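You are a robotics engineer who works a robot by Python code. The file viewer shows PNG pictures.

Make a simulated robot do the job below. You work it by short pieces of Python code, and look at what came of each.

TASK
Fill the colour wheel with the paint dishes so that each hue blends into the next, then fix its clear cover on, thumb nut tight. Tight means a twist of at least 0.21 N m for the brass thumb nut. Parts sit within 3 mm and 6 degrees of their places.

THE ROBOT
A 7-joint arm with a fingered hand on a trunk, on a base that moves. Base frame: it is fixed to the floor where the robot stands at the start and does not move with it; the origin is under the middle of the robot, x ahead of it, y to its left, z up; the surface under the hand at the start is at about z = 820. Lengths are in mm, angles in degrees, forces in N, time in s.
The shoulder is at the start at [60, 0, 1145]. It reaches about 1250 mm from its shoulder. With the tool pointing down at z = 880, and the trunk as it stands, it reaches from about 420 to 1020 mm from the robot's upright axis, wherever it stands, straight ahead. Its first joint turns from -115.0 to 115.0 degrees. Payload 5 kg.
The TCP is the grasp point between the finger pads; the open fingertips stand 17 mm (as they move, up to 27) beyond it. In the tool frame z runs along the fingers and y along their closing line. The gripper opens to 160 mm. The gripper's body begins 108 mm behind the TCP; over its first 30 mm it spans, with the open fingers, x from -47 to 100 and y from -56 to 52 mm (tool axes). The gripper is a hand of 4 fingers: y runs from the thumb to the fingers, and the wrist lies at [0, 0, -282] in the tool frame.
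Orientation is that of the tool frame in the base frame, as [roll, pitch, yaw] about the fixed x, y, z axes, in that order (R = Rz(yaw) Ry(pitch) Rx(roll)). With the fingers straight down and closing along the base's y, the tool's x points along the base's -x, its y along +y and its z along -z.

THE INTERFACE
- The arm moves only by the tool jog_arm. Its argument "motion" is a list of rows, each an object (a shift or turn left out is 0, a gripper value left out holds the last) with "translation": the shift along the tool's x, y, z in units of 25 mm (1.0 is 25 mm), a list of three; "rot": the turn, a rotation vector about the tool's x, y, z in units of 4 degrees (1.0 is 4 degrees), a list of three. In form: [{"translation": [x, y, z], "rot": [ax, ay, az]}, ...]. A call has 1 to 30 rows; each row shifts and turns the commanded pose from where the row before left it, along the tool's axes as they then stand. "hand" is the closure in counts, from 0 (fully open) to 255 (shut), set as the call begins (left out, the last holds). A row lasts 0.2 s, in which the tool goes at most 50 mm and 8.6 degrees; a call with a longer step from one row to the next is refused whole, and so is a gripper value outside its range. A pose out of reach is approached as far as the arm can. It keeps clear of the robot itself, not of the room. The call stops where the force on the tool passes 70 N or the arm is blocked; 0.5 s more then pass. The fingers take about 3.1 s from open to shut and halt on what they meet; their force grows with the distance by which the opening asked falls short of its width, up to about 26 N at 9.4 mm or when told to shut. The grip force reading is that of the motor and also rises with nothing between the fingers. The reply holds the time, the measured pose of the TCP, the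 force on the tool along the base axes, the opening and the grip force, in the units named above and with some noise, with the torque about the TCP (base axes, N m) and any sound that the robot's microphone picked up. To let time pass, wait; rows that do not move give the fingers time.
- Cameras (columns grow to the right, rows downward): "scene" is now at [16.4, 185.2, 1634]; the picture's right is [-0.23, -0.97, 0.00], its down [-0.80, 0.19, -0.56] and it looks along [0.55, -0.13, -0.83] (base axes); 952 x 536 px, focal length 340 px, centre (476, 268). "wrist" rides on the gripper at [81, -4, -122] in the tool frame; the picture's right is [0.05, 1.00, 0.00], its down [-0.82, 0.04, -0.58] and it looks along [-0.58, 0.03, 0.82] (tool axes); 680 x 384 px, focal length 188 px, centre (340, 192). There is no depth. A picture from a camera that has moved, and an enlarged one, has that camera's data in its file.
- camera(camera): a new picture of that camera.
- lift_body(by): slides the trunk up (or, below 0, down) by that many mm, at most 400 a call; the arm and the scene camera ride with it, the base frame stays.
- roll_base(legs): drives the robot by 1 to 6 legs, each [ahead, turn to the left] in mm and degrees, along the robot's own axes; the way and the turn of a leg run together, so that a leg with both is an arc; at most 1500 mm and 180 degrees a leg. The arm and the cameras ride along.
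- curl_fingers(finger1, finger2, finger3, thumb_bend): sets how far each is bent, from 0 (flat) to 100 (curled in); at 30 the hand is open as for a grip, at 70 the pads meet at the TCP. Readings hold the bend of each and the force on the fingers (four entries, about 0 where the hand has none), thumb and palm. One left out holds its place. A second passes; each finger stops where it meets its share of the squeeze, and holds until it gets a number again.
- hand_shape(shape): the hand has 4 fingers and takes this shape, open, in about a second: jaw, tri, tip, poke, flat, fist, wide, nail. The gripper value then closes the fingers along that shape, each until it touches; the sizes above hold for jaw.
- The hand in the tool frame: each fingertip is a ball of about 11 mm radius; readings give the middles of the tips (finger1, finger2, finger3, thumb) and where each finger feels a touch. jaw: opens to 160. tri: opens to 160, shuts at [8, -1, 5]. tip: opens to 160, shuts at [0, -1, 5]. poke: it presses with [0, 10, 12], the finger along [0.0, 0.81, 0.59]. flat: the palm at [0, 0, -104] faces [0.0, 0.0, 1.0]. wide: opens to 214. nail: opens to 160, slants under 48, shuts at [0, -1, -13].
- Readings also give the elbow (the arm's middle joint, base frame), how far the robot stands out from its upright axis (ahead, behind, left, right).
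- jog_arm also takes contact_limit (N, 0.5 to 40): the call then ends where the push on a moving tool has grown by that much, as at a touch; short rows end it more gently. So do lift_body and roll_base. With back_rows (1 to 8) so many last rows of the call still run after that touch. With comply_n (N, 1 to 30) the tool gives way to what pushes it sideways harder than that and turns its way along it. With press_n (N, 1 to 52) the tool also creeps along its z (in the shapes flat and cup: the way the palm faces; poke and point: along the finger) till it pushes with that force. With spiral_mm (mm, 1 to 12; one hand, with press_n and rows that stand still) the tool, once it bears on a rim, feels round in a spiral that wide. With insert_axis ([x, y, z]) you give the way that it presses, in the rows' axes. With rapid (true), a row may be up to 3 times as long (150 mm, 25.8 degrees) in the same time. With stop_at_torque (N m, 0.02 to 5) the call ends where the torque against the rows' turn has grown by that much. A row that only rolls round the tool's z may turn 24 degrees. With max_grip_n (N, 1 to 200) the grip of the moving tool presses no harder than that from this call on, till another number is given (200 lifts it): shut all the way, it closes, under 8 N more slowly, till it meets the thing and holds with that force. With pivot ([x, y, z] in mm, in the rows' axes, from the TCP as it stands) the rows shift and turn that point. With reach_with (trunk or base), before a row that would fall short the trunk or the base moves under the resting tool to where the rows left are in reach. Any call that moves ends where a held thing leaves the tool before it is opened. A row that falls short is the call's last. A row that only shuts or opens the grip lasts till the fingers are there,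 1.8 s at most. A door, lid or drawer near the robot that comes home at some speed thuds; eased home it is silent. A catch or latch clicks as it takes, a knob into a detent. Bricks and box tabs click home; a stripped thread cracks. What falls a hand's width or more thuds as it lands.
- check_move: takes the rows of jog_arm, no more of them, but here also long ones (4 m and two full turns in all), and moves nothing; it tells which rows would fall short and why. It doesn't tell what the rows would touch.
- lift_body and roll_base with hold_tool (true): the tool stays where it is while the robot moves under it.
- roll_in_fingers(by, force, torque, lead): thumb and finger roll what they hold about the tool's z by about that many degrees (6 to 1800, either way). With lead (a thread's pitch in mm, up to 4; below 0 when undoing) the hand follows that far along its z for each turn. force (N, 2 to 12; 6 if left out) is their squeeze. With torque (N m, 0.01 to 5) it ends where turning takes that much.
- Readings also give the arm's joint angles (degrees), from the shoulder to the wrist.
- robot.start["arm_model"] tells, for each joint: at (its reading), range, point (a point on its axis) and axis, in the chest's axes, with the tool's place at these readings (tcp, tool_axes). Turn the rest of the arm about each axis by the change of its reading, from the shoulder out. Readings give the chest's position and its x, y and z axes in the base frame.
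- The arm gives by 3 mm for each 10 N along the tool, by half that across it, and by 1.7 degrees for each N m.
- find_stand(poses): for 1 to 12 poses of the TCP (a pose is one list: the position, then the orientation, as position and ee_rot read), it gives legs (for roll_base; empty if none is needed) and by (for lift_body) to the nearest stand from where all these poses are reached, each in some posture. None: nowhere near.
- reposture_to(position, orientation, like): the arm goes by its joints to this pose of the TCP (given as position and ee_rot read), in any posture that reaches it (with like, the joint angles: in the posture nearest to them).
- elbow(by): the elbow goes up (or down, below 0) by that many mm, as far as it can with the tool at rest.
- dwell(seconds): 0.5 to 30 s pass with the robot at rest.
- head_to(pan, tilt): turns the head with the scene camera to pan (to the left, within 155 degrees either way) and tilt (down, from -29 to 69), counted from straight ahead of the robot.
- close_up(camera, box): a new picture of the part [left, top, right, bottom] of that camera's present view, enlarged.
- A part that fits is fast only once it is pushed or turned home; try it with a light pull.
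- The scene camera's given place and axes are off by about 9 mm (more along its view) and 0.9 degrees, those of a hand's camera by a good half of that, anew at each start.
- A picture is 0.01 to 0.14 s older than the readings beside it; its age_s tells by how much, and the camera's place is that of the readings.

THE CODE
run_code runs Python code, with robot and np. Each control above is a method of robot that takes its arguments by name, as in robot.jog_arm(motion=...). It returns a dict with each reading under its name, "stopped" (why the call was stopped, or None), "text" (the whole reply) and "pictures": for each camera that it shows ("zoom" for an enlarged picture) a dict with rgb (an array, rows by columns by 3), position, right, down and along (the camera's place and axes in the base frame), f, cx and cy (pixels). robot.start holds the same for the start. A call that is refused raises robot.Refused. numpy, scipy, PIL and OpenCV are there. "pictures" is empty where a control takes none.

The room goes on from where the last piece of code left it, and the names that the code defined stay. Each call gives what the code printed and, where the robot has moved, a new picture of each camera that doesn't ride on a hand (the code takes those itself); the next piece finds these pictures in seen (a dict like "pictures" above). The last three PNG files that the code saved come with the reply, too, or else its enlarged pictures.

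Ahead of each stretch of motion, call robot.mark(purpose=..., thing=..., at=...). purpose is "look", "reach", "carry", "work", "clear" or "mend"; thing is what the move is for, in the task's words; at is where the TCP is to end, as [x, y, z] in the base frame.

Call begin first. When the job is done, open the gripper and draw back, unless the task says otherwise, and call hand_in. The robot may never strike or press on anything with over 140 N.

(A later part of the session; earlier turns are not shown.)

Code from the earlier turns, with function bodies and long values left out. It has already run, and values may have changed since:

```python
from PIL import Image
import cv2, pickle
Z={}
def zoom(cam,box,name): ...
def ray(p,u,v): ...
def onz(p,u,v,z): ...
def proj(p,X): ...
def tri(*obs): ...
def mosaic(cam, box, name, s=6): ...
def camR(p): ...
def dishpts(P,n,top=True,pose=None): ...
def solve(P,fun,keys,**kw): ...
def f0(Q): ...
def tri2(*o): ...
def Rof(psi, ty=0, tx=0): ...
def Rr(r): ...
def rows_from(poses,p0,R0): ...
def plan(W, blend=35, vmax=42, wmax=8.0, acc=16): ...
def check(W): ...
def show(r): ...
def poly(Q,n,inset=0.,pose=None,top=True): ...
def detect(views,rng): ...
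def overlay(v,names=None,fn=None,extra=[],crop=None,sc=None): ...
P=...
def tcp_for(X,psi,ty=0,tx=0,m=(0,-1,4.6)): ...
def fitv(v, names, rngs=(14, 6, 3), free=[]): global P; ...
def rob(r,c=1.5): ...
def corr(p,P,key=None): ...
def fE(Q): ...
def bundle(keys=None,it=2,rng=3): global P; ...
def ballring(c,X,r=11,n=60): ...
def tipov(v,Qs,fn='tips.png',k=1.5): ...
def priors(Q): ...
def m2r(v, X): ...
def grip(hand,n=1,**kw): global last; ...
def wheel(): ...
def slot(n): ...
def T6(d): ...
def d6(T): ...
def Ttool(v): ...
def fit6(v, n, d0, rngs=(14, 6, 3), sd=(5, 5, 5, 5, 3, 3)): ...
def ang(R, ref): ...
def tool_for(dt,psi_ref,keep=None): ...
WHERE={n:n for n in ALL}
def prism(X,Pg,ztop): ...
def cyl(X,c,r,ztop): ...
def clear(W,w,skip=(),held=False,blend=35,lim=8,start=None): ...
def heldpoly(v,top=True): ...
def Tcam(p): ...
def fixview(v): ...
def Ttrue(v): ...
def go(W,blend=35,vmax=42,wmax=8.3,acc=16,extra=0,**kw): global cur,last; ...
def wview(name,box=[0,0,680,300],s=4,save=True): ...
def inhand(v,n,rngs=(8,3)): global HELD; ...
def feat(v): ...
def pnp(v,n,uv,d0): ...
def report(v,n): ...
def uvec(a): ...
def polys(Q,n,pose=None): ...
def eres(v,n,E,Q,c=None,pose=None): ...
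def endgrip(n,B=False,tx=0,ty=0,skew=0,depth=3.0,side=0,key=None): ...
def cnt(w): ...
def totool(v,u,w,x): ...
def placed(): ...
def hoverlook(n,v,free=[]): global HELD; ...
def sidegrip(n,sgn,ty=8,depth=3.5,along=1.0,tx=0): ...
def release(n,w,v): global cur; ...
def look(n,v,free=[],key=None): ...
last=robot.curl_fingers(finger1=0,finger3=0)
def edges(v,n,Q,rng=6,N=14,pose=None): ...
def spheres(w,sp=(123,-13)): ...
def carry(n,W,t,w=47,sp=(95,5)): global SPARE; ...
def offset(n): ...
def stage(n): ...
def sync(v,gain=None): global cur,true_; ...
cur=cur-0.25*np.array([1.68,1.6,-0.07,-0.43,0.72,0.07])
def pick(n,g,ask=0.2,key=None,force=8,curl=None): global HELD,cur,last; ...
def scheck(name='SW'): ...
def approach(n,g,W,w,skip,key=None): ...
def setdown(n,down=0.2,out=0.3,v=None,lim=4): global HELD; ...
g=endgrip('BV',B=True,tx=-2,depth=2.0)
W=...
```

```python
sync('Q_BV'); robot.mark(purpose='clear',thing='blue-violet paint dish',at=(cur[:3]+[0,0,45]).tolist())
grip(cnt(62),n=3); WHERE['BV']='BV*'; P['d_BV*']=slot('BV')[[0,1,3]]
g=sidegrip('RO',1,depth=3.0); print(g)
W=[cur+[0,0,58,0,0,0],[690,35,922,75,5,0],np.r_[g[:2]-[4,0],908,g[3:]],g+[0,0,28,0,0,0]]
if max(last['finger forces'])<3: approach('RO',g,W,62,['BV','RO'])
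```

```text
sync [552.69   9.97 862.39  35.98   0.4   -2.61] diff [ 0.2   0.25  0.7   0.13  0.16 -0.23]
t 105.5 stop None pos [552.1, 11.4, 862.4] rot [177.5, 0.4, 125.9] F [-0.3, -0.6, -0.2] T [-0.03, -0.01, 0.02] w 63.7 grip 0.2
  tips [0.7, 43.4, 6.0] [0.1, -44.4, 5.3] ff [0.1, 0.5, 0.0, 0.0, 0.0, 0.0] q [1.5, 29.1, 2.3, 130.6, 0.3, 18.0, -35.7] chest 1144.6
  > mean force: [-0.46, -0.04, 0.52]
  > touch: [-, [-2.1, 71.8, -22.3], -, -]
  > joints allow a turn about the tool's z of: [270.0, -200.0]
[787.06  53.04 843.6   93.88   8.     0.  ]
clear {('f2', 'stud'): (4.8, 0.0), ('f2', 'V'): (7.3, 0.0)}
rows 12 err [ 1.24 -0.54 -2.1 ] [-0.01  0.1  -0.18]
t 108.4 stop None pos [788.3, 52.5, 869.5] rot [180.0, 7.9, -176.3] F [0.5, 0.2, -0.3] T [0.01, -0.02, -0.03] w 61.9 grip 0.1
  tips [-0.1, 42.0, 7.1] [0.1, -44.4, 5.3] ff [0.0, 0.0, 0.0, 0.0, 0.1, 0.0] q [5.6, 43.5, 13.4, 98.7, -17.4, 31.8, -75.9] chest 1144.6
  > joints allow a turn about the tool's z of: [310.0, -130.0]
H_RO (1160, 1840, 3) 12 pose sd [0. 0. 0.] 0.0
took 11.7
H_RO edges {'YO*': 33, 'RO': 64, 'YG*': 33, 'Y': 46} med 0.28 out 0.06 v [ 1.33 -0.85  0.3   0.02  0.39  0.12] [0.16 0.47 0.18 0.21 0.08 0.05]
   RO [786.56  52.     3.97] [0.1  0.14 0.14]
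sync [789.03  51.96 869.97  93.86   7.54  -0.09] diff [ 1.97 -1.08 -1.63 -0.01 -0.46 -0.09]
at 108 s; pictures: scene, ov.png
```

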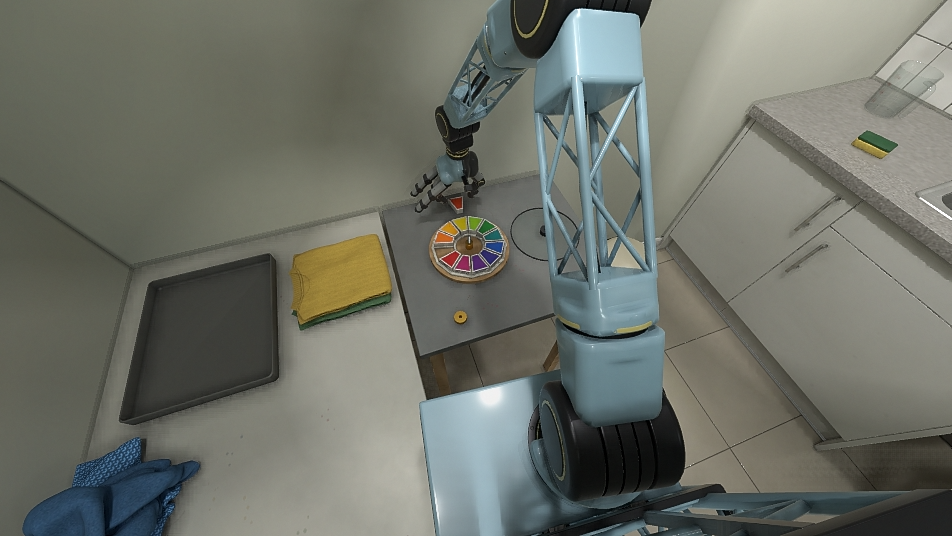

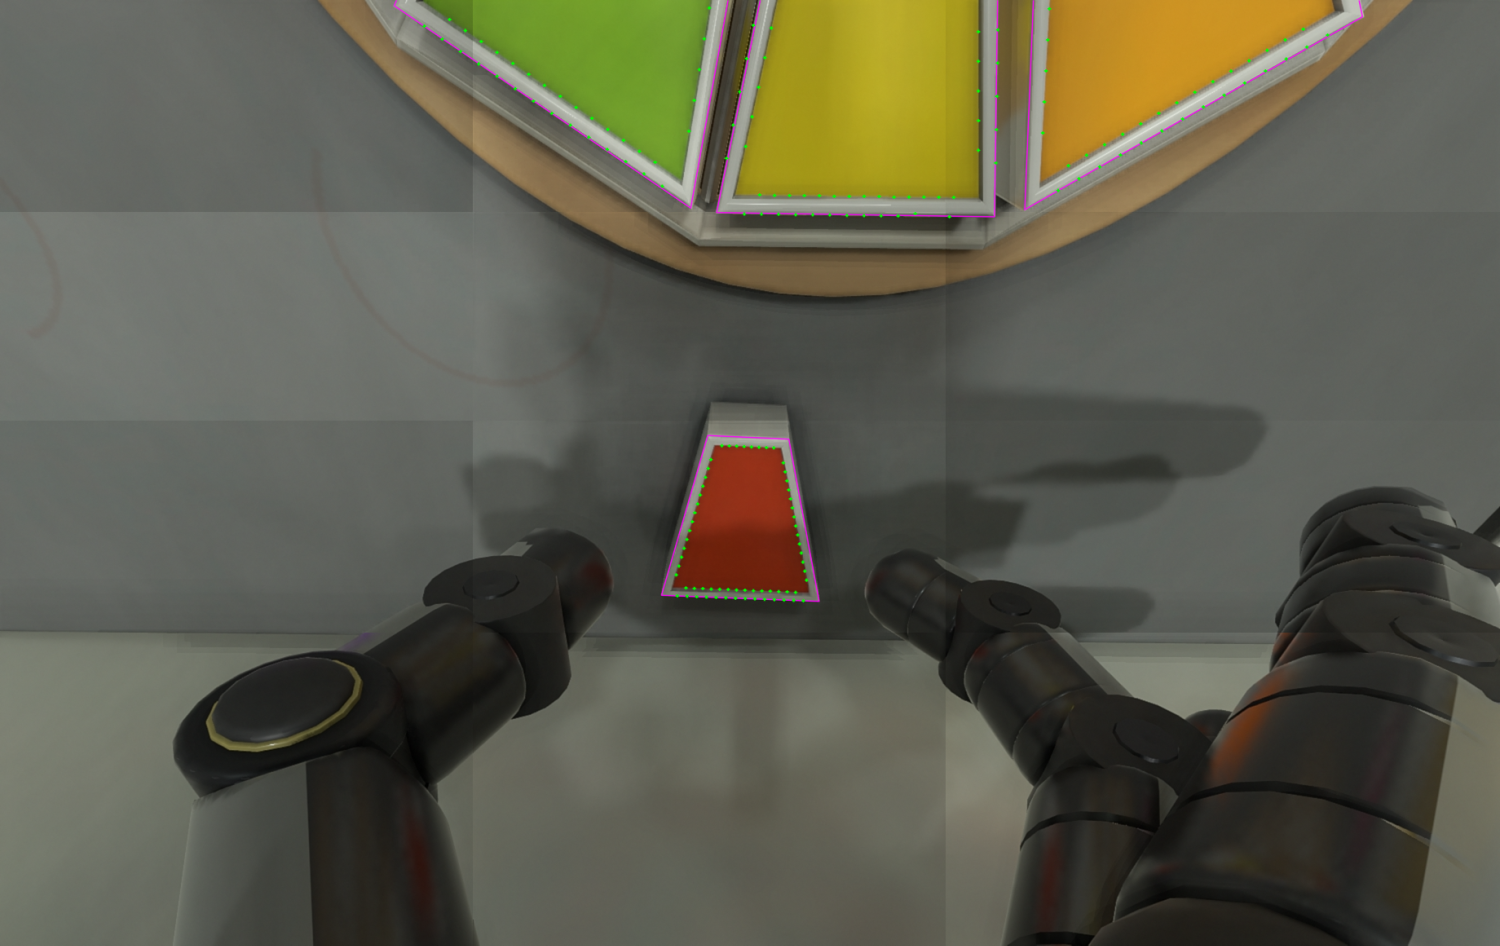

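```python
g=sidegrip('RO',1,depth=2.2)
pick('RO',g,curl=72)
dt=np.array([772,-108,P['zt'][0]+P['shape'][3],90,0,0])
t=tool_for(dt,180); print(t)
W=[cur+[-4,0,42,0,0,0],[765,-45,888,135,8,0],t+[0,0,32,0,0,0],t+[0,0,5,0,0,0]]
b=clear(W+[t],36,skip=['RO'],held=True,lim=12); print(check(W))
```

```text
rows 4 err [-1.75 -0.03 -0.5 ] [ 0.09  0.11 -0.25]
t 110.0 stop None pos [785.2, 53.2, 843.9] rot [179.9, 7.9, -176.3] F [0.1, -0.3, -0.3] T [0.04, 0.02, -0.03] w 61.9 grip 0.1
  tips [-0.1, 42.0, 7.1] [0.1, -44.4, 5.3] ff [0.1, 0.0, 0.0, 0.1, 0.0, 0.1] q [4.9, 45.4, 12.5, 99.2, -18.1, 29.3, -75.0] chest 1144.6
  > joints allow a turn about the tool's z of: [310.0, -130.0]
t 111.2 stop None pos [785.3, 53.2, 843.7] rot [179.9, 7.9, -176.3] F [-0.4, -0.3, -0.6] T [0.0, -0.01, -0.01] w 143.9 grip 0.2
  tips [0.7, 30.7, 8.5] [0.7, -30.1, 4.8] ff [0.1, 0.1, 0.0, 0.0, 0.3, 0.0] q [4.9, 45.4, 12.5, 99.2, -18.1, 29.3, -75.0] chest 1144.6
  > mean force: [-0.22, -0.07, -0.08]
[2.0, 59.0, 2.0, 63.0]
spare [29.9, 125.4, -15.4] [-30.0, 125.0, -14.6]
G_RO (560, 960, 3) 4 pose sd [0. 0. 0.] 5e-05
took 5.4
fit6 RO [785.71  54.91 842.42   4.53   0.17   0.01] n [13 24 48 24] med 0.07 out 0.0 sd [0.17 0.03 0.22 0.12 0.16 0.21]
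in tool [-0.37  1.32  2.1 ] moved [-0.85  2.91  1.    0.56]
[ 773.31 -108.68  843.44  179.2     8.05   -0.07]
clear {}
every row is in reach
fingertips at the last pose, as now bent (base frame): [[647.0, -139.0, 859.0], [744.0, -107.0, 840.0], [648.0, -79.0, 867.0], [798.0, -109.0, 843.0]]
at 111 s; pictures: scene, grip.png
```

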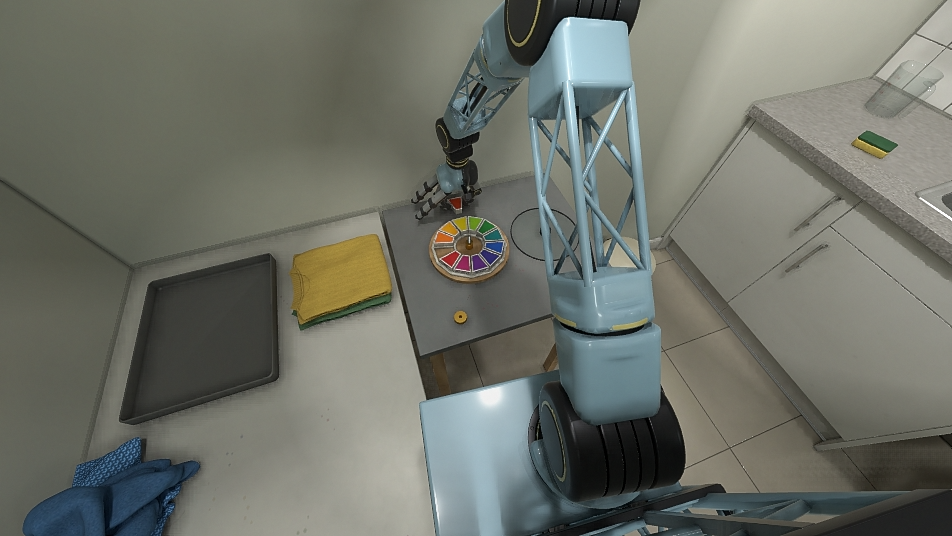

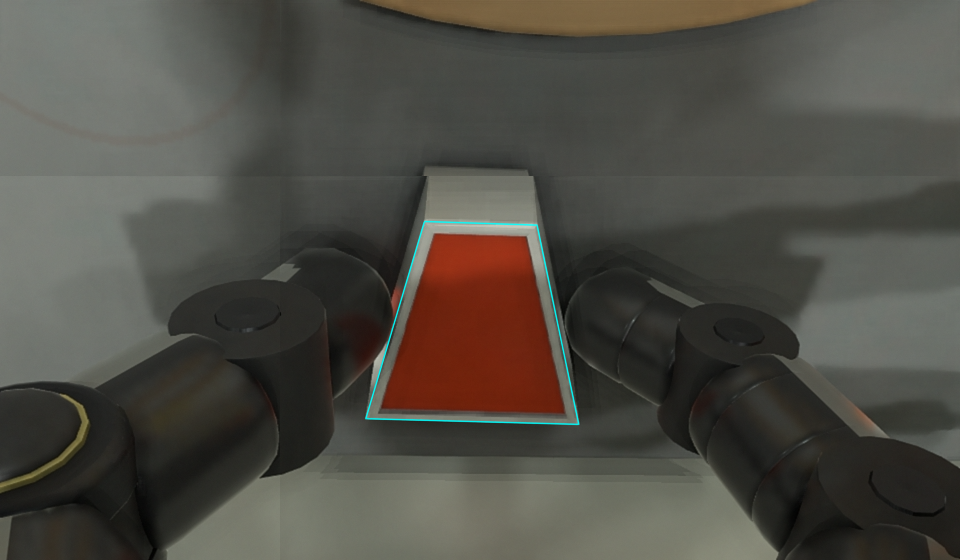

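```python
last=robot.dwell(seconds=0.5); show(last); print(last['bend'])
v='G2_RO'; wview(v,[220,100,460,240],s=4)
d=inhand(v,'RO',(12,5,3))
t=tool_for(dt,180); print(t)
```

```text
t 111.9 stop None pos [785.3, 53.2, 843.8] rot [179.9, 7.9, -176.3] F [1.0, -0.3, -0.8] T [0.01, 0.02, 0.03] w 137.9 grip 3.6
  tips [0.0, 30.3, 7.7] [-0.1, -23.6, 5.7] ff [0.0, 3.6, 0.0, 0.1, 4.0, 0.1] q [4.9, 45.4, 12.5, 99.2, -18.1, 29.3, -75.0] chest 1144.6
  > mean force: [0.01, -0.49, 0.22]
  > touch: [-, [-2.2, 22.3, 7.7], -, [-3.9, -12.4, 6.1]]
[2.0, 60.0, 2.0, 66.0]
G2_RO (560, 960, 3) 4 pose sd [0. 0. 0.] 0.0
took 5.3
fit6 RO [771.28  53.49 860.42   4.21   9.23  -0.71] n [11  3 47 12] med 0.24 out 0.03 sd [0.63 0.12 0.77 0.41 0.38 0.37]
in tool [ 11.53   0.91 -17.61]
[772.83 -91.8  827.96 179.29  17.11  -0.91]
at 112 s; pictures: scene, G2_RO.png
```

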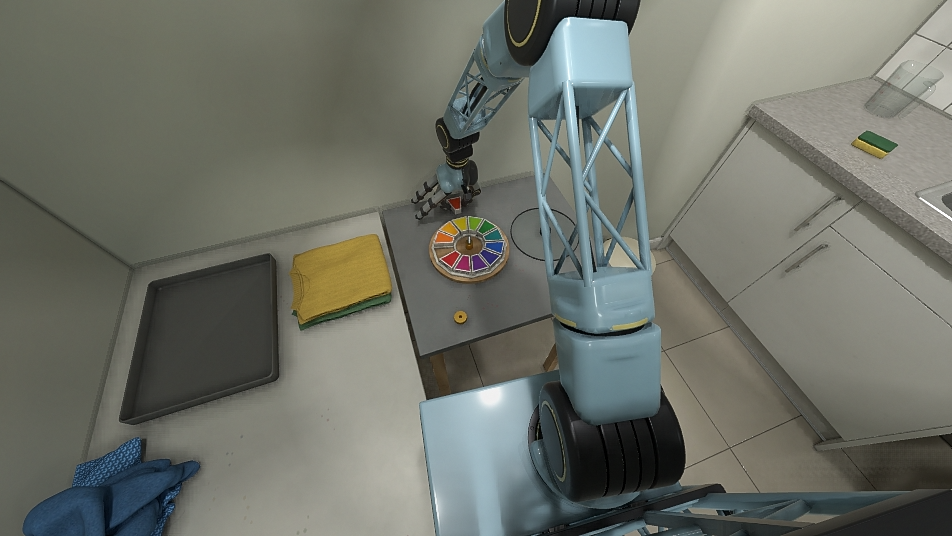

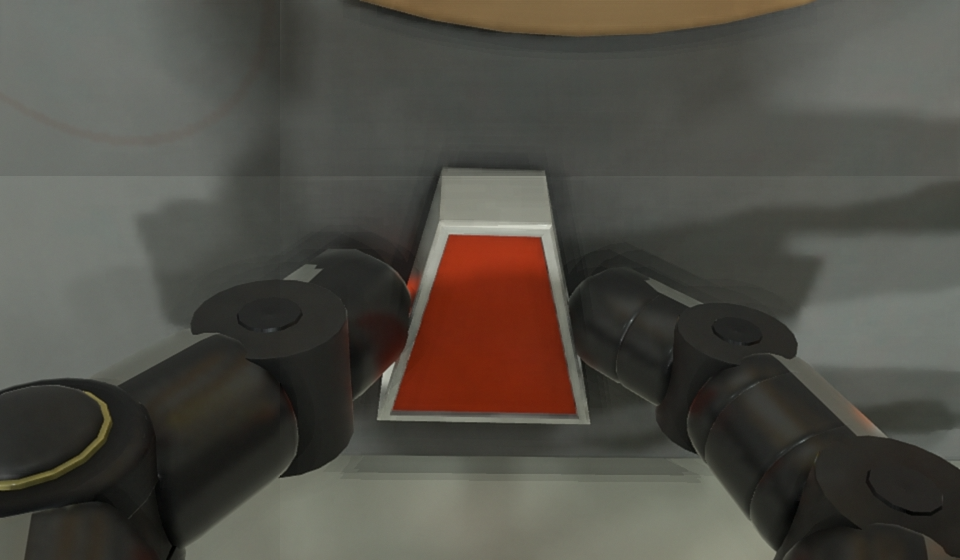

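```python
d=pnp('G2_RO','RO',[(552,226),(440,223),(377,420),(590,424)],np.r_[786,57,842,4,0,0])
d=fit6('G2_RO','RO',d,(4,3)); HELD=np.linalg.inv(Ttool('G2_RO'))@T6(d); print(HELD[:3,3])
t=tool_for(dt,180,keep=[8,0]); t[2]=cur[2]; print(t)
W=[cur+[-4,0,42,0,0,0],[765,-45,888,135,8,0],t+[0,0,32,0,0,0],t+[0,0,5,0,0,0]]
b=clear(W+[t],36,skip=['RO'],held=True)
if not b and abs(HELD[2,3]-2.5)<2:
    robot.mark(purpose='carry',thing='red-orange paint dish',at=t[:3].tolist())
    go(W); go([t-[0,0,0.8,0,0,0]],acc=2.5,contact_limit=2.5,extra=2)
    wview('S_RO',[200,80,480,250],s=4); d=inhand('S_RO','RO',(12,5,3))
```

```text
pnp [785.66  57.59 842.62   4.39   0.24  -0.73] [ 0.2   0.   -0.2  -0.04  0.18  0.03 -0.18  0.01]
fit6 RO [785.6   57.47 842.58   4.52   0.01  -0.53] n [13 24 48 24] med 0.1 out 0.0 sd [0.18 0.04 0.23 0.12 0.16 0.22]
[-0.44  3.91  2.05]
[ 775.9  -108.78  844.42  179.14    8.      0.  ]
clear {}
rows 14 err [-1.1  -0.02 -0.82] [ 0.09 -0.3  -0.28]
t 115.2 stop None pos [774.8, -108.8, 848.6] rot [-179.7, 8.1, -91.1] F [0.8, 0.0, -1.1] T [-0.03, 0.02, 0.02] w 137.9 grip 3.3
  tips [0.0, 30.3, 7.7] [-0.1, -23.6, 5.7] ff [0.0, 3.2, 0.0, 0.0, 3.1, 0.0] q [40.3, 56.6, 43.6, 92.3, -37.9, 48.3, -163.5] chest 1146.0
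  > touch: [-, [-1.8, 21.9, 7.8], -, [-3.0, -12.5, 6.3]]
  > joints allow a turn about the tool's z of: [360.0, -20.0]
rows 5 err [ 0.1  -0.52  0.38] [ 0.09 -0.3  -0.28]
t 116.3 stop None pos [776.0, -109.3, 844.0] rot [-179.7, 8.1, -91.1] F [0.1, -0.8, 0.0] T [-0.04, 0.04, -0.02] w 137.9 grip 3.3
  tips [0.0, 30.3, 7.7] [-0.1, -23.6, 5.7] ff [0.1, 3.3, 0.0, 0.0, 3.5, 0.0] q [40.1, 57.0, 43.3, 92.2, -38.0, 47.9, -163.4] chest 1146.0
  > mean force: [0.31, -0.2, 0.59]
  > touch: [-, [-2.8, 21.8, 8.6], -, [-3.0, -12.6, 5.8]]
  > joints allow a turn about the tool's z of: [360.0, -20.0]
S_RO (680, 1120, 3) 4 pose sd [0. 0. 0.] 0.0
took 4.8
fit6 RO [ 772.21 -106.65  841.91   89.66   -0.18   -0.9 ] n [13 24 48 24] med 0.17 out 0.0 sd [0.03 0.18 0.23 0.12 0.16 0.23]
in tool [-0.64  4.02  2.16]
at 116 s; pictures: scene, S_RO.png
```

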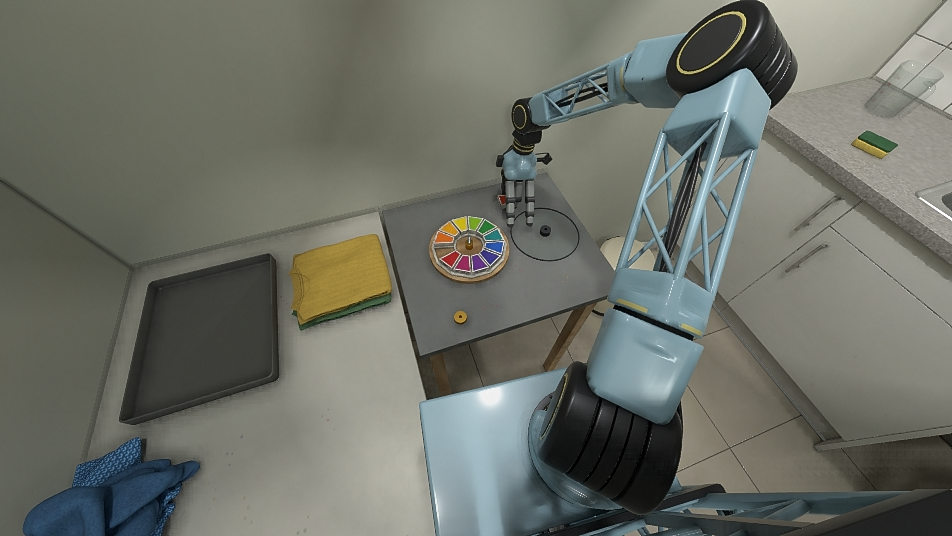

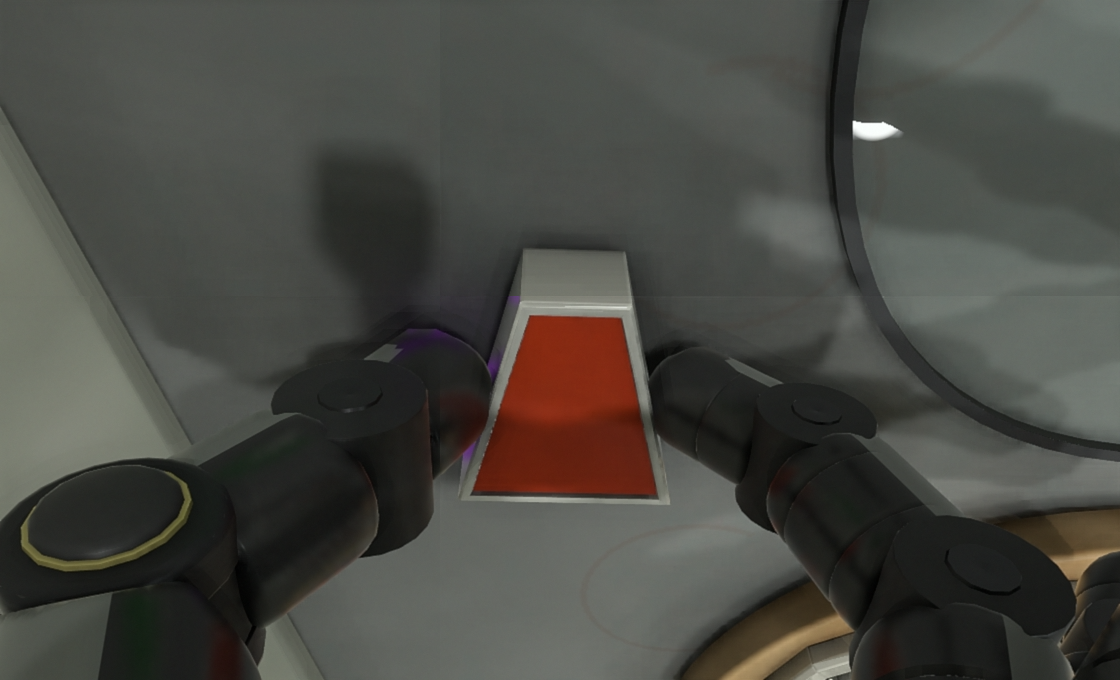

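```python
P['d_RO2']=d[[0,1,3]].copy(); WHERE['RO']='RO2'
cur=np.r_[Ttool('S_RO')[:3,3],ang(Ttool('S_RO')[:3,:3],cur[3:])]
robot.mark(purpose='clear',thing='red-orange paint dish',at=(cur[:3]+[0,0,28]).tolist())
grip(cnt(56),n=3)
g=endgrip('RO',tx=0.3,depth=1.9,key='RO2'); print(g)
W=[cur+[-2,0,30,0,0,0],g+[0,0,28,0,0,0]]
b=clear(W+[g],62,skip=[],blend=14)
```

```text
t 118.3 stop None pos [776.0, -109.4, 843.7] rot [-179.7, 8.1, -91.1] F [0.8, 0.5, 0.5] T [0.0, 0.01, -0.02] w 55.9 grip 0.1
  tips [-0.5, 38.5, 6.4] [-0.2, -40.3, 4.0] ff [0.0, 0.0, 0.0, 0.1, 0.0, 0.0] q [40.1, 57.0, 43.3, 92.2, -38.1, 47.9, -163.4] chest 1146.0
  > mean force: [-0.11, 0.12, 0.21]
  > joints allow a turn about the tool's z of: [360.0, -20.0]
[ 772.42 -105.42  844.71   89.66    0.      0.3 ]
clear {('th', 'wall'): (7.6, 0.0), ('f2', 'RO'): (6.3, 0.98), ('th', 'RO'): (4.9, 1.0)}
at 118 s; pictures: scene
```

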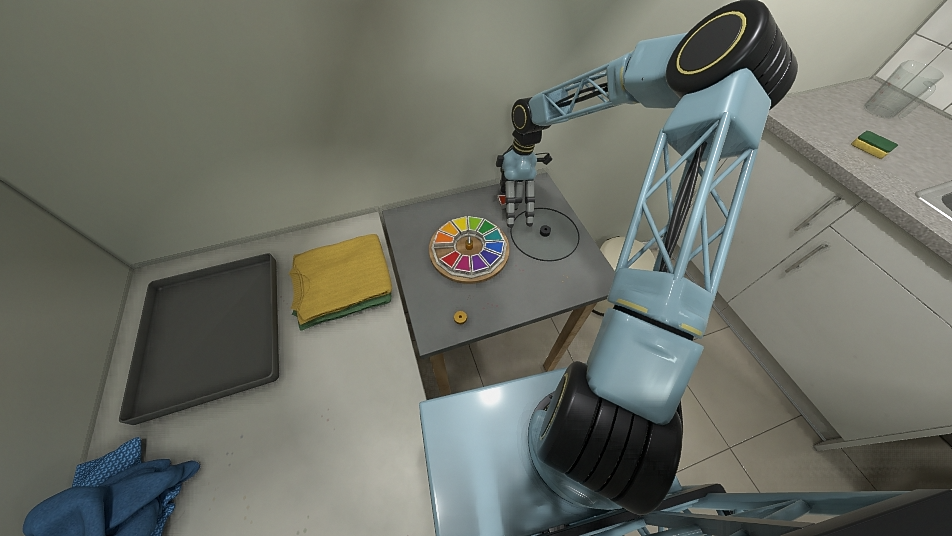

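```python
robot.mark(purpose='reach',thing='red-orange paint dish',at=g[:3].tolist())
go(W,blend=14,hand=cnt(62)); look('RO','H_RO2',free=['RO2'])
g=endgrip('RO',tx=0.3,depth=1.9,key='RO2')
if np.linalg.norm((g-cur)[:2])<5 and pick('RO',g,key='RO2'):
    t=tool_for(slot('RO'),96); print(t)
    W=[cur+[0,0,68,0,0,0],[690,75,918,93,0,0],t+[0,0,52,0,0,0],t+[0,0,9,0,0,0]]
    if carry('RO',W,t): hoverlook('RO','P_RO',free=['BV*'])
```

```text
rows 14 err [-0.22 -1.68 -0.61] [-0.1   0.2  -0.06]
t 121.6 stop None pos [772.2, -107.1, 872.1] rot [-179.6, -0.2, 179.6] F [-0.1, -1.2, -0.8] T [0.0, -0.02, 0.02] w 61.4 grip 0.1
  tips [0.0, 41.0, 6.4] [0.4, -43.7, 3.5] ff [0.0, 0.0, 0.0, 0.0, 0.0, 0.0] q [21.2, 46.2, 18.5, 93.6, -20.0, 43.6, -83.1] chest 1146.0
  > joints allow a turn about the tool's z of: [310.0, -120.0]
H_RO2 (1160, 1840, 3) 12 pose sd [0. 0. 0.] 0.0
took 15.0
H_RO2 edges {'RO2': 86, 'G*': 28, 'YG*': 29, 'Y': 3} med 0.29 out 0.0 v [ 0.24 -0.68 -0.75  0.26  0.05  0.2 ] [0.55 0.28 0.34 0.09 0.18 0.08]
   RO2 [ 771.73 -106.31   89.74] [0.2  0.2  0.15]
sync [ 772.08 -106.84  871.62   89.89   -0.22    0.15] diff [-0.33 -1.41 -1.09  0.23 -0.22 -0.15]
rows 4 err [-0.34 -0.62 -1.31] [-0.2  -0.2  -0.04]
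t 123.3 stop None pos [771.6, -105.7, 843.4] rot [-179.5, 0.2, 179.7] F [-0.2, -0.3, -0.2] T [-0.04, -0.02, 0.01] w 61.4 grip 0.0
  tips [0.0, 41.0, 6.4] [0.4, -43.7, 3.5] ff [0.0, 0.0, 0.0, 0.0, 0.0, 0.0] q [20.6, 48.1, 17.6, 94.2, -20.9, 40.7, -82.3] chest 1146.0
  > joints allow a turn about the tool's z of: [310.0, -120.0]
t 124.8 stop None pos [771.5, -106.0, 843.7] rot [-179.5, 0.2, 179.7] F [-0.1, 0.1, -0.2] T [-0.02, 0.0, 0.02] w 47.7 grip 7.9
  tips [0.4, 34.6, 5.8] [-0.2, -37.6, 4.4] ff [0.0, 7.0, 0.0, 0.0, 7.1, 0.1] q [20.6, 48.1, 17.6, 94.2, -20.9, 40.7, -82.3] chest 1146.0
  > mean force: [-0.05, -0.34, 0.37]
  > touch: [-, [0.0, 26.1, 5.3], -, [0.0, -25.6, 5.0]]
  > joints allow a turn about the tool's z of: [310.0, -120.0]
spare [30.2, 112.3, -5.0] [-29.9, 112.1, -4.0]
G_RO2 (560, 960, 3) 4 pose sd [0. 0. 0.] 0.0
took 4.5
fit6 RO [ 772.06 -106.16  841.06   89.59    0.21   -0.27] n [13 48 43 24] med 0.14 out 0.0 sd [0.09 0.04 0.14 0.14 0.28 0.18]
in tool [-0.8  -0.53  3.32] moved [ 0.33  0.14 -0.36 -0.15]
[605.95 123.95 860.9   96.2   -0.08   0.27]
clear {('dish', 'O'): (4.6, 1.0), ('dish', 'R'): (4.0, 1.0), ('th', 'stud'): (1.0, 1.0), ('f2', 'wheel'): (0.2, 1.0), ('th', 'wheel'): (2.1, 1.0), ('dish', 'wheel'): (-4.8, 1.0), ('th', 'O'): (5.8, 1.0), ('th', 'R'): (4.0, 1.0)}
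rows 12 err [-0.35  1.65 -0.6 ] [-0.28  0.39 -0.2 ]
t 127.7 stop None pos [605.6, 125.6, 869.3] rot [-179.5, -0.5, -174.0] F [0.0, 0.7, -0.9] T [-0.01, 0.01, -0.02] w 47.6 grip 8.0
  tips [0.4, 34.6, 5.8] [-0.2, -37.6, 4.4] ff [0.0, 6.9, 0.1, 0.0, 7.1, 0.1] q [2.7, 34.8, 19.1, 119.1, -22.8, 30.0, -62.9] chest 1146.0
  > touch: [-, [0.0, 26.2, 6.3], -, [-0.5, -25.9, 3.8]]
  > joints allow a turn about the tool's z of: [310.0, -150.0]
spare [30.5, 94.1, 4.3] [-30.7, 96.0, 3.1]
P_RO (1160, 1840, 3) 12 pose sd [0. 0. 0.] 0.0
took 11.5
fit6 RO [606.78 125.29 865.79  95.97   0.13   0.64] n [18 47 44 24] med 0.08 out 0.03 sd [0.08 0.04 0.13 0.14 0.29 0.18]
in tool [-0.97 -0.44  3.49] change [ 0.09 -0.17 -0.17  0.04 -0.13  0.29]
P_RO edges {'RV*': 86, 'BG*': 78, 'BV*': 78, 'YO*': 67, 'O*': 78, 'G*': 39, 'V*': 86, 'R': 72, 'Y': 43, 'B': 62} med 0.38 out 0.04 v [ 0.24 -0.48 -0.17  0.07  0.01 -0.02] [0.05 0.04 0.05 0.02 0.02 0.01]
   BV* [556.92  11.7  216.02] [0.02 0.03 0.08]
sync [606.   125.31 869.1   96.13  -0.44   0.45] diff [ 0.05  1.36 -0.8  -0.08 -0.36  0.18]
dish in slot frame [ 1.43 -0.35  8.03 -0.04  0.05  0.65] bottom corner offsets (out,left,up) [[1.4, -0.1, 8.2], [1.4, -0.1, 7.9], [1.4, -0.1, 7.7], [1.4, -0.1, 8.3]]
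at 128 s; pictures: scene, grip.png, ov.png
```

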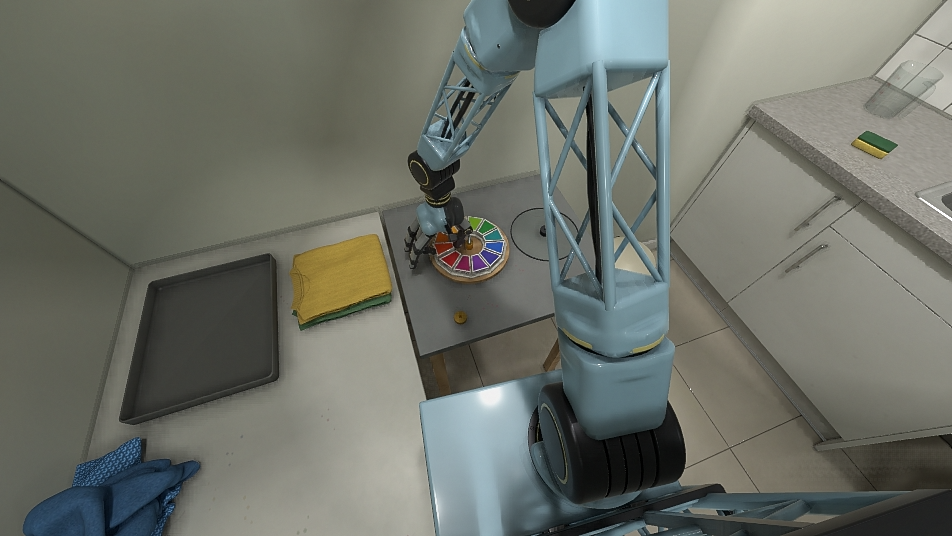

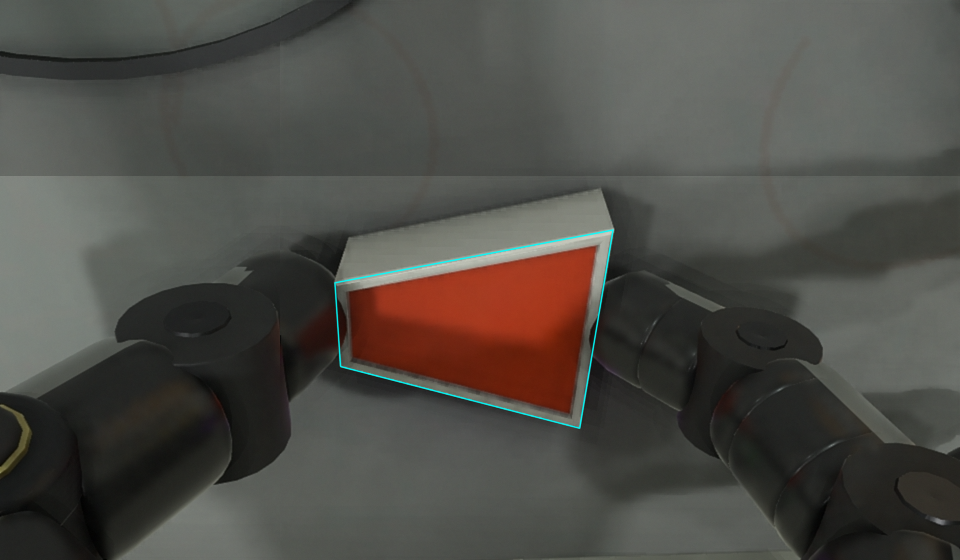

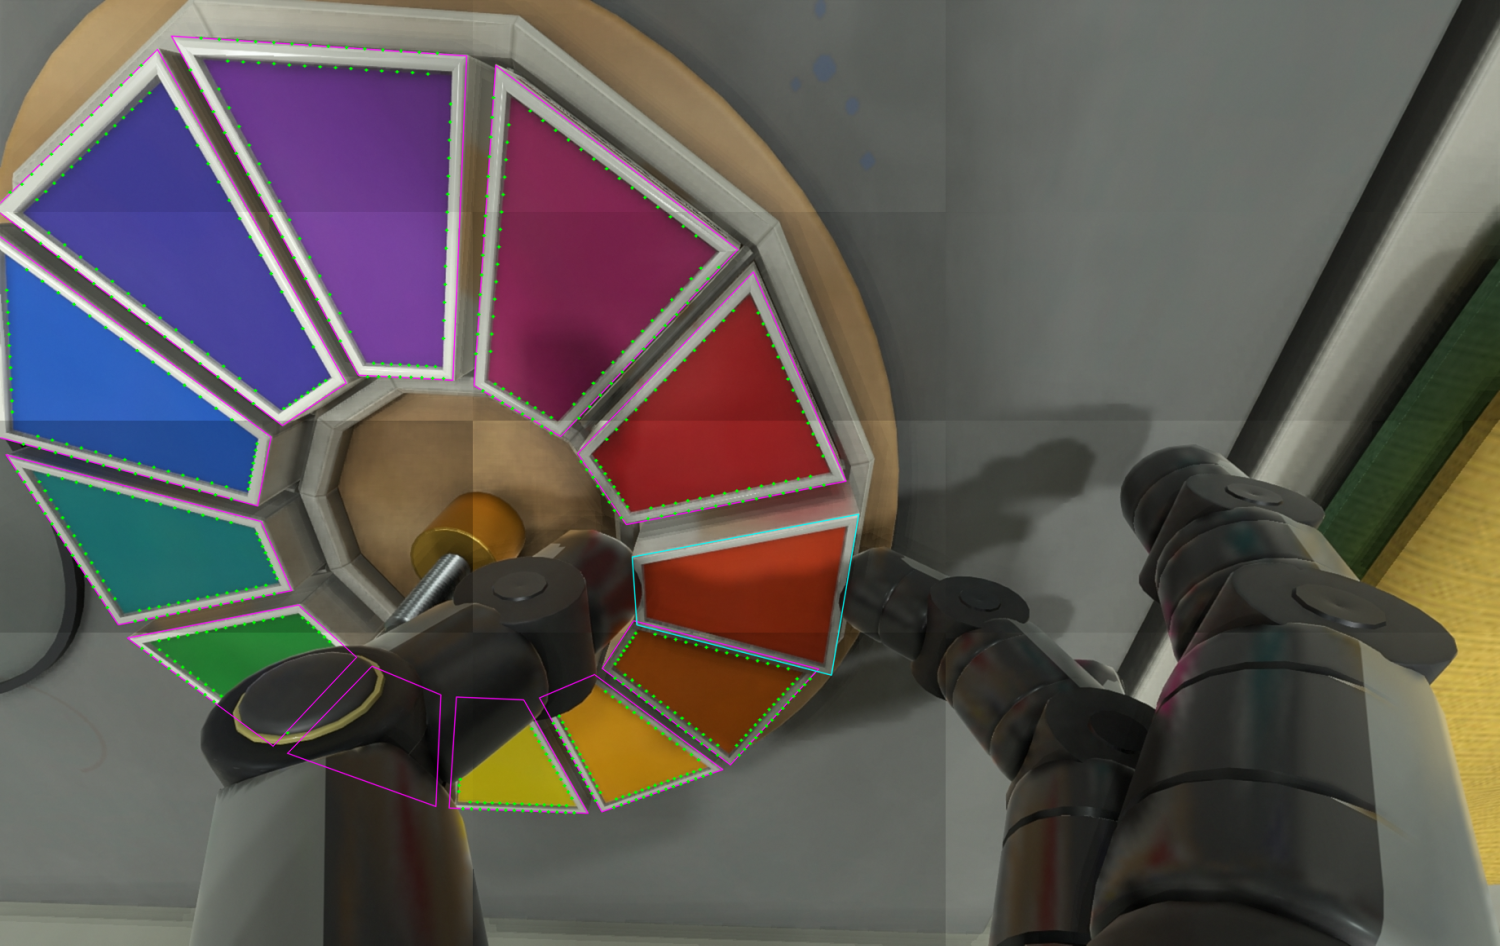

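```python
setdown('RO',down=-0.3,out=0.3,lim=5)
```

```text
move [-0.25 -0.82 -7.94  0.02  0.56 -0.01]
rows 6 err [ 0.47 -0.35  0.44] [ 0.12 -0.18 -0.16]
t 129.0 stop None pos [606.2, 123.8, 861.8] rot [-179.7, 0.4, -174.0] F [-0.1, -0.1, 0.0] T [0.0, 0.03, 0.0] w 47.6 grip 8.5
  tips [0.4, 34.6, 5.8] [-0.2, -37.6, 4.4] ff [0.1, 7.5, 0.0, 0.0, 7.0, 0.1] q [2.2, 35.1, 18.3, 119.7, -23.5, 28.2, -62.2] chest 1145.2
  > mean force: [-0.22, -0.03, -0.04]
  > touch: [-, [0.2, 25.8, 7.2], -, [0.4, -25.5, 4.4]]
  > joints allow a turn about the tool's z of: [310.0, -150.0]
Q_RO (800, 1200, 3) 6 pose sd [0. 0. 0.] 0.0
took 6.2
fit6 RO [607.6  123.81 859.1   95.91   0.11  -0.14] n [14 48 43 24] med 0.09 out 0.02 sd [0.09 0.04 0.14 0.15 0.29 0.18]
change in hand [ 0.04  0.04  0.06 -0.02  0.12  0.13]
Q_RO edges {'RV*': 61, 'BG*': 14, 'BV*': 16, 'YO*': 72, 'O*': 78, 'G*': 9, 'V*': 38, 'R': 72, 'Y': 46, 'B': 5} med 0.3 out 0.01 v [ 0.05 -0.12  0.07 -0.03  0.12  0.04] [0.05 0.08 0.07 0.03 0.02 0.01]
dish in slot frame [ 0.13 -0.59  1.41 -0.04  0.13 -0.01] bottom corner offsets (out,left,up) [[0.1, -0.6, 1.5], [0.1, -0.6, 1.5], [0.1, -0.6, 1.4], [0.1, -0.6, 1.3]]
at 129 s; pictures: scene, ov.png
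```

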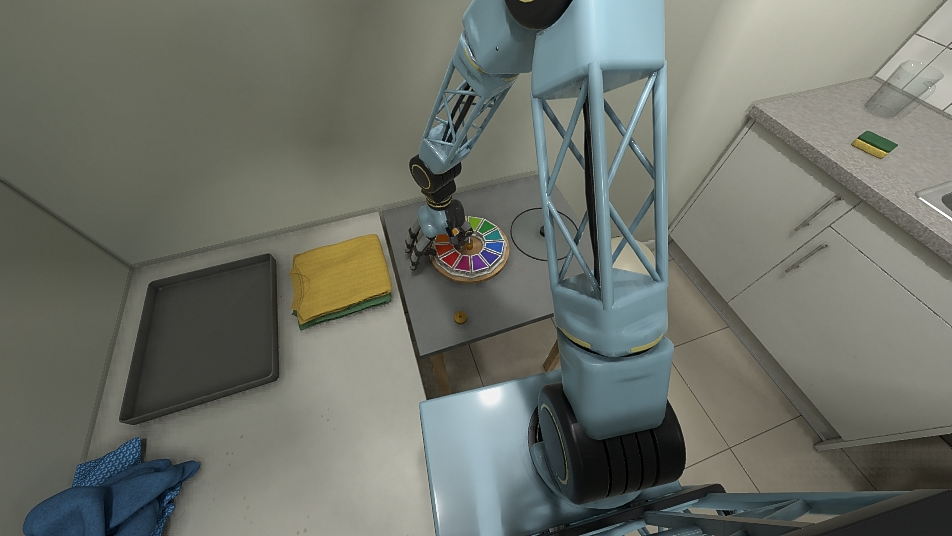

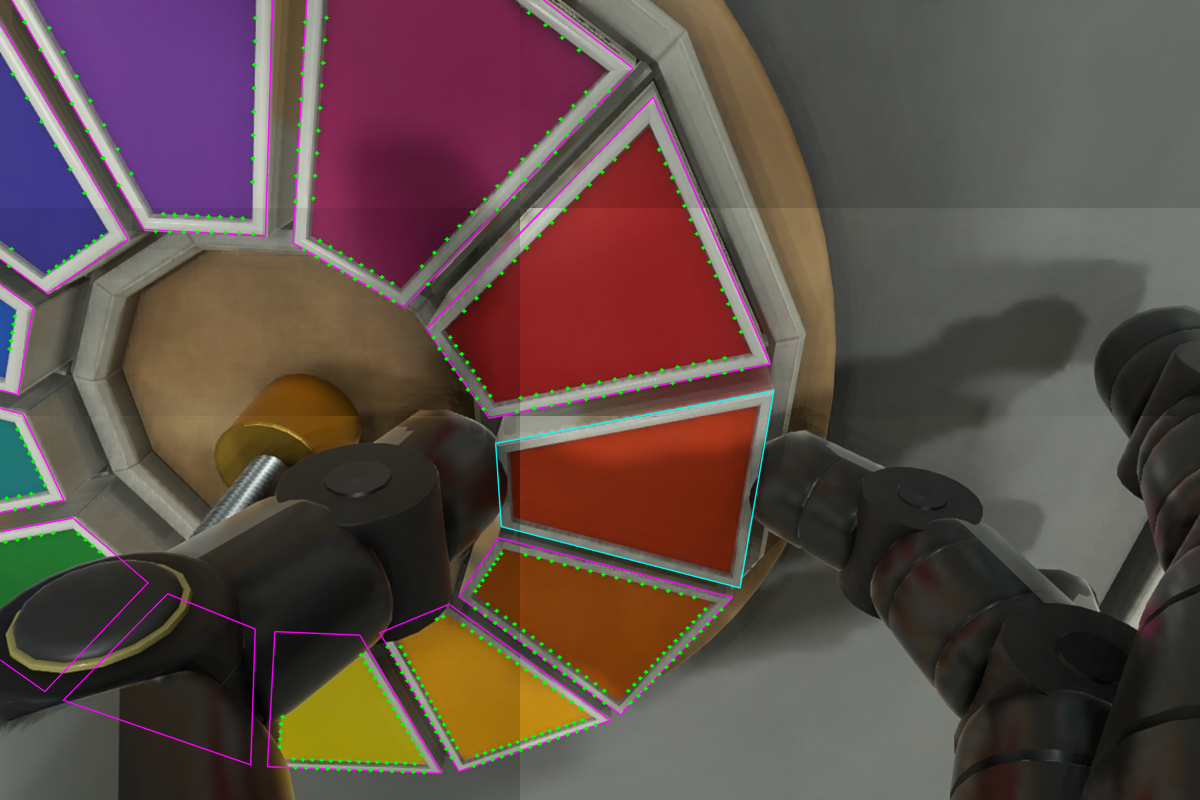

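```python
k=1840/1500
print('knob hole',tri2(('P_BG',108.5*k,498.5*k),('P_YG',806*k,933*k),('P_BV',604*k,914.5*k),('S0',1025,385),('W0',239,870)))
print('stud top',tri2(('P_G',765*k,292*k),('Q_G',643,170),('W0',846,926),('W1',400+308/2,467/2)))
print('hub top',tri2(('P_G',765*k,237*k),('W0',920,889),('S0',565,464),('W1',400+478/2,453/2)))
print('nut',tri2(('H_YO',839*1720/1500,202*1720/1500),('S0',513,910),('H_BV',704*k,250*k),('H_BG',917.5*k,777.5*k)))
print(wheel())
def circ(c,r,n=72):
    a=np.linspace(0,2*np.pi,n); return np.array(c)+r*np.c_[np.cos(a),np.sin(a),0*a]
def ovc(v,circs,crop,sc,fn,gam=0.7):
    im=Z[v]['rgb'][crop[1]:crop[3],crop[0]:crop[2]]; im=cv2.resize((255*(im/255.)**gam).astype(np.uint8),None,fx=sc,fy=sc,interpolation=cv2.INTER_CUBIC); c=corr(Z[v],P,v)
    for X in circs:
        X=X[((X-c['position'])@c['along'])>20]
        for q in (proj(c,X)-crop[:2]+.5)*sc-.5: cv2.circle(im,(int(q[0]*16),int(q[1]*16)),20,(255,0,255),-1,cv2.LINE_AA,4)
    Image.fromarray(im).save(fn)
K=tri2(('P_BG',108.5*k,498.5*k),('P_YG',806*k,933*k),('P_BV',604*k,914.5*k),('S0',1025,385),('W0',239,870))[0]
c=corr(Z['P_BG'],P,'P_BG')
print('knob r',[np.linalg.norm(onz(c,u*k,v*k,K[2])-K) for u,v in [(34,466),(181,518),(140,552),(70,438)]],'hole r',[np.linalg.norm(onz(c,u*k,v*k,K[2])-K) for u,v in [(88,492),(129,504),(117,514)]])
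zt=P['zt'][0]
print('cover r',[np.linalg.norm((onz(c,u*k,v*k,zt+1)-K)[:2]) for u,v in [(540,500),(420,245),(200,728)]])
ovc('P_BG',[circ(K,15),circ(K,4.3,24),circ(np.r_[K[:2],zt+3],15),circ(np.r_[K[:2],zt],107,200),circ(np.r_[K[:2],zt+4],107,200)],[0,300,750,900],2,'knob.png')
```

```text
knob hole (array([ 627.29, -184.77,  838.51]), [0.5, 0.4, 0.4, 0.1, 0.2])
stud top (array([614.33,  52.4 , 885.98]), [0.4, 0.3, 0.7, 0.8])
hub top (array([613.7 ,  53.34, 858.56]), [0.5, 0.4, 0.5, 0.1])
nut (array([403.99, 122.5 , 834.56]), [0.4, 0.3, 0.7, 0.3])
(array([614.21,  52.9 ]), np.float64(70.97484354319351), np.float64(5.993457029602653))
knob r [np.float64(16.279104818719073), np.float64(15.729688344566142), np.float64(15.8552358535169), np.float64(15.905819780936612)] hole r [np.float64(5.1057042714716925), np.float64(3.8997950727888635), np.float64(4.532577479667128)]
cover r [np.float64(105.47594303318193), np.float64(105.43631018087673), np.float64(104.6845391887407)]
at 129 s; pictures: knob.png
```

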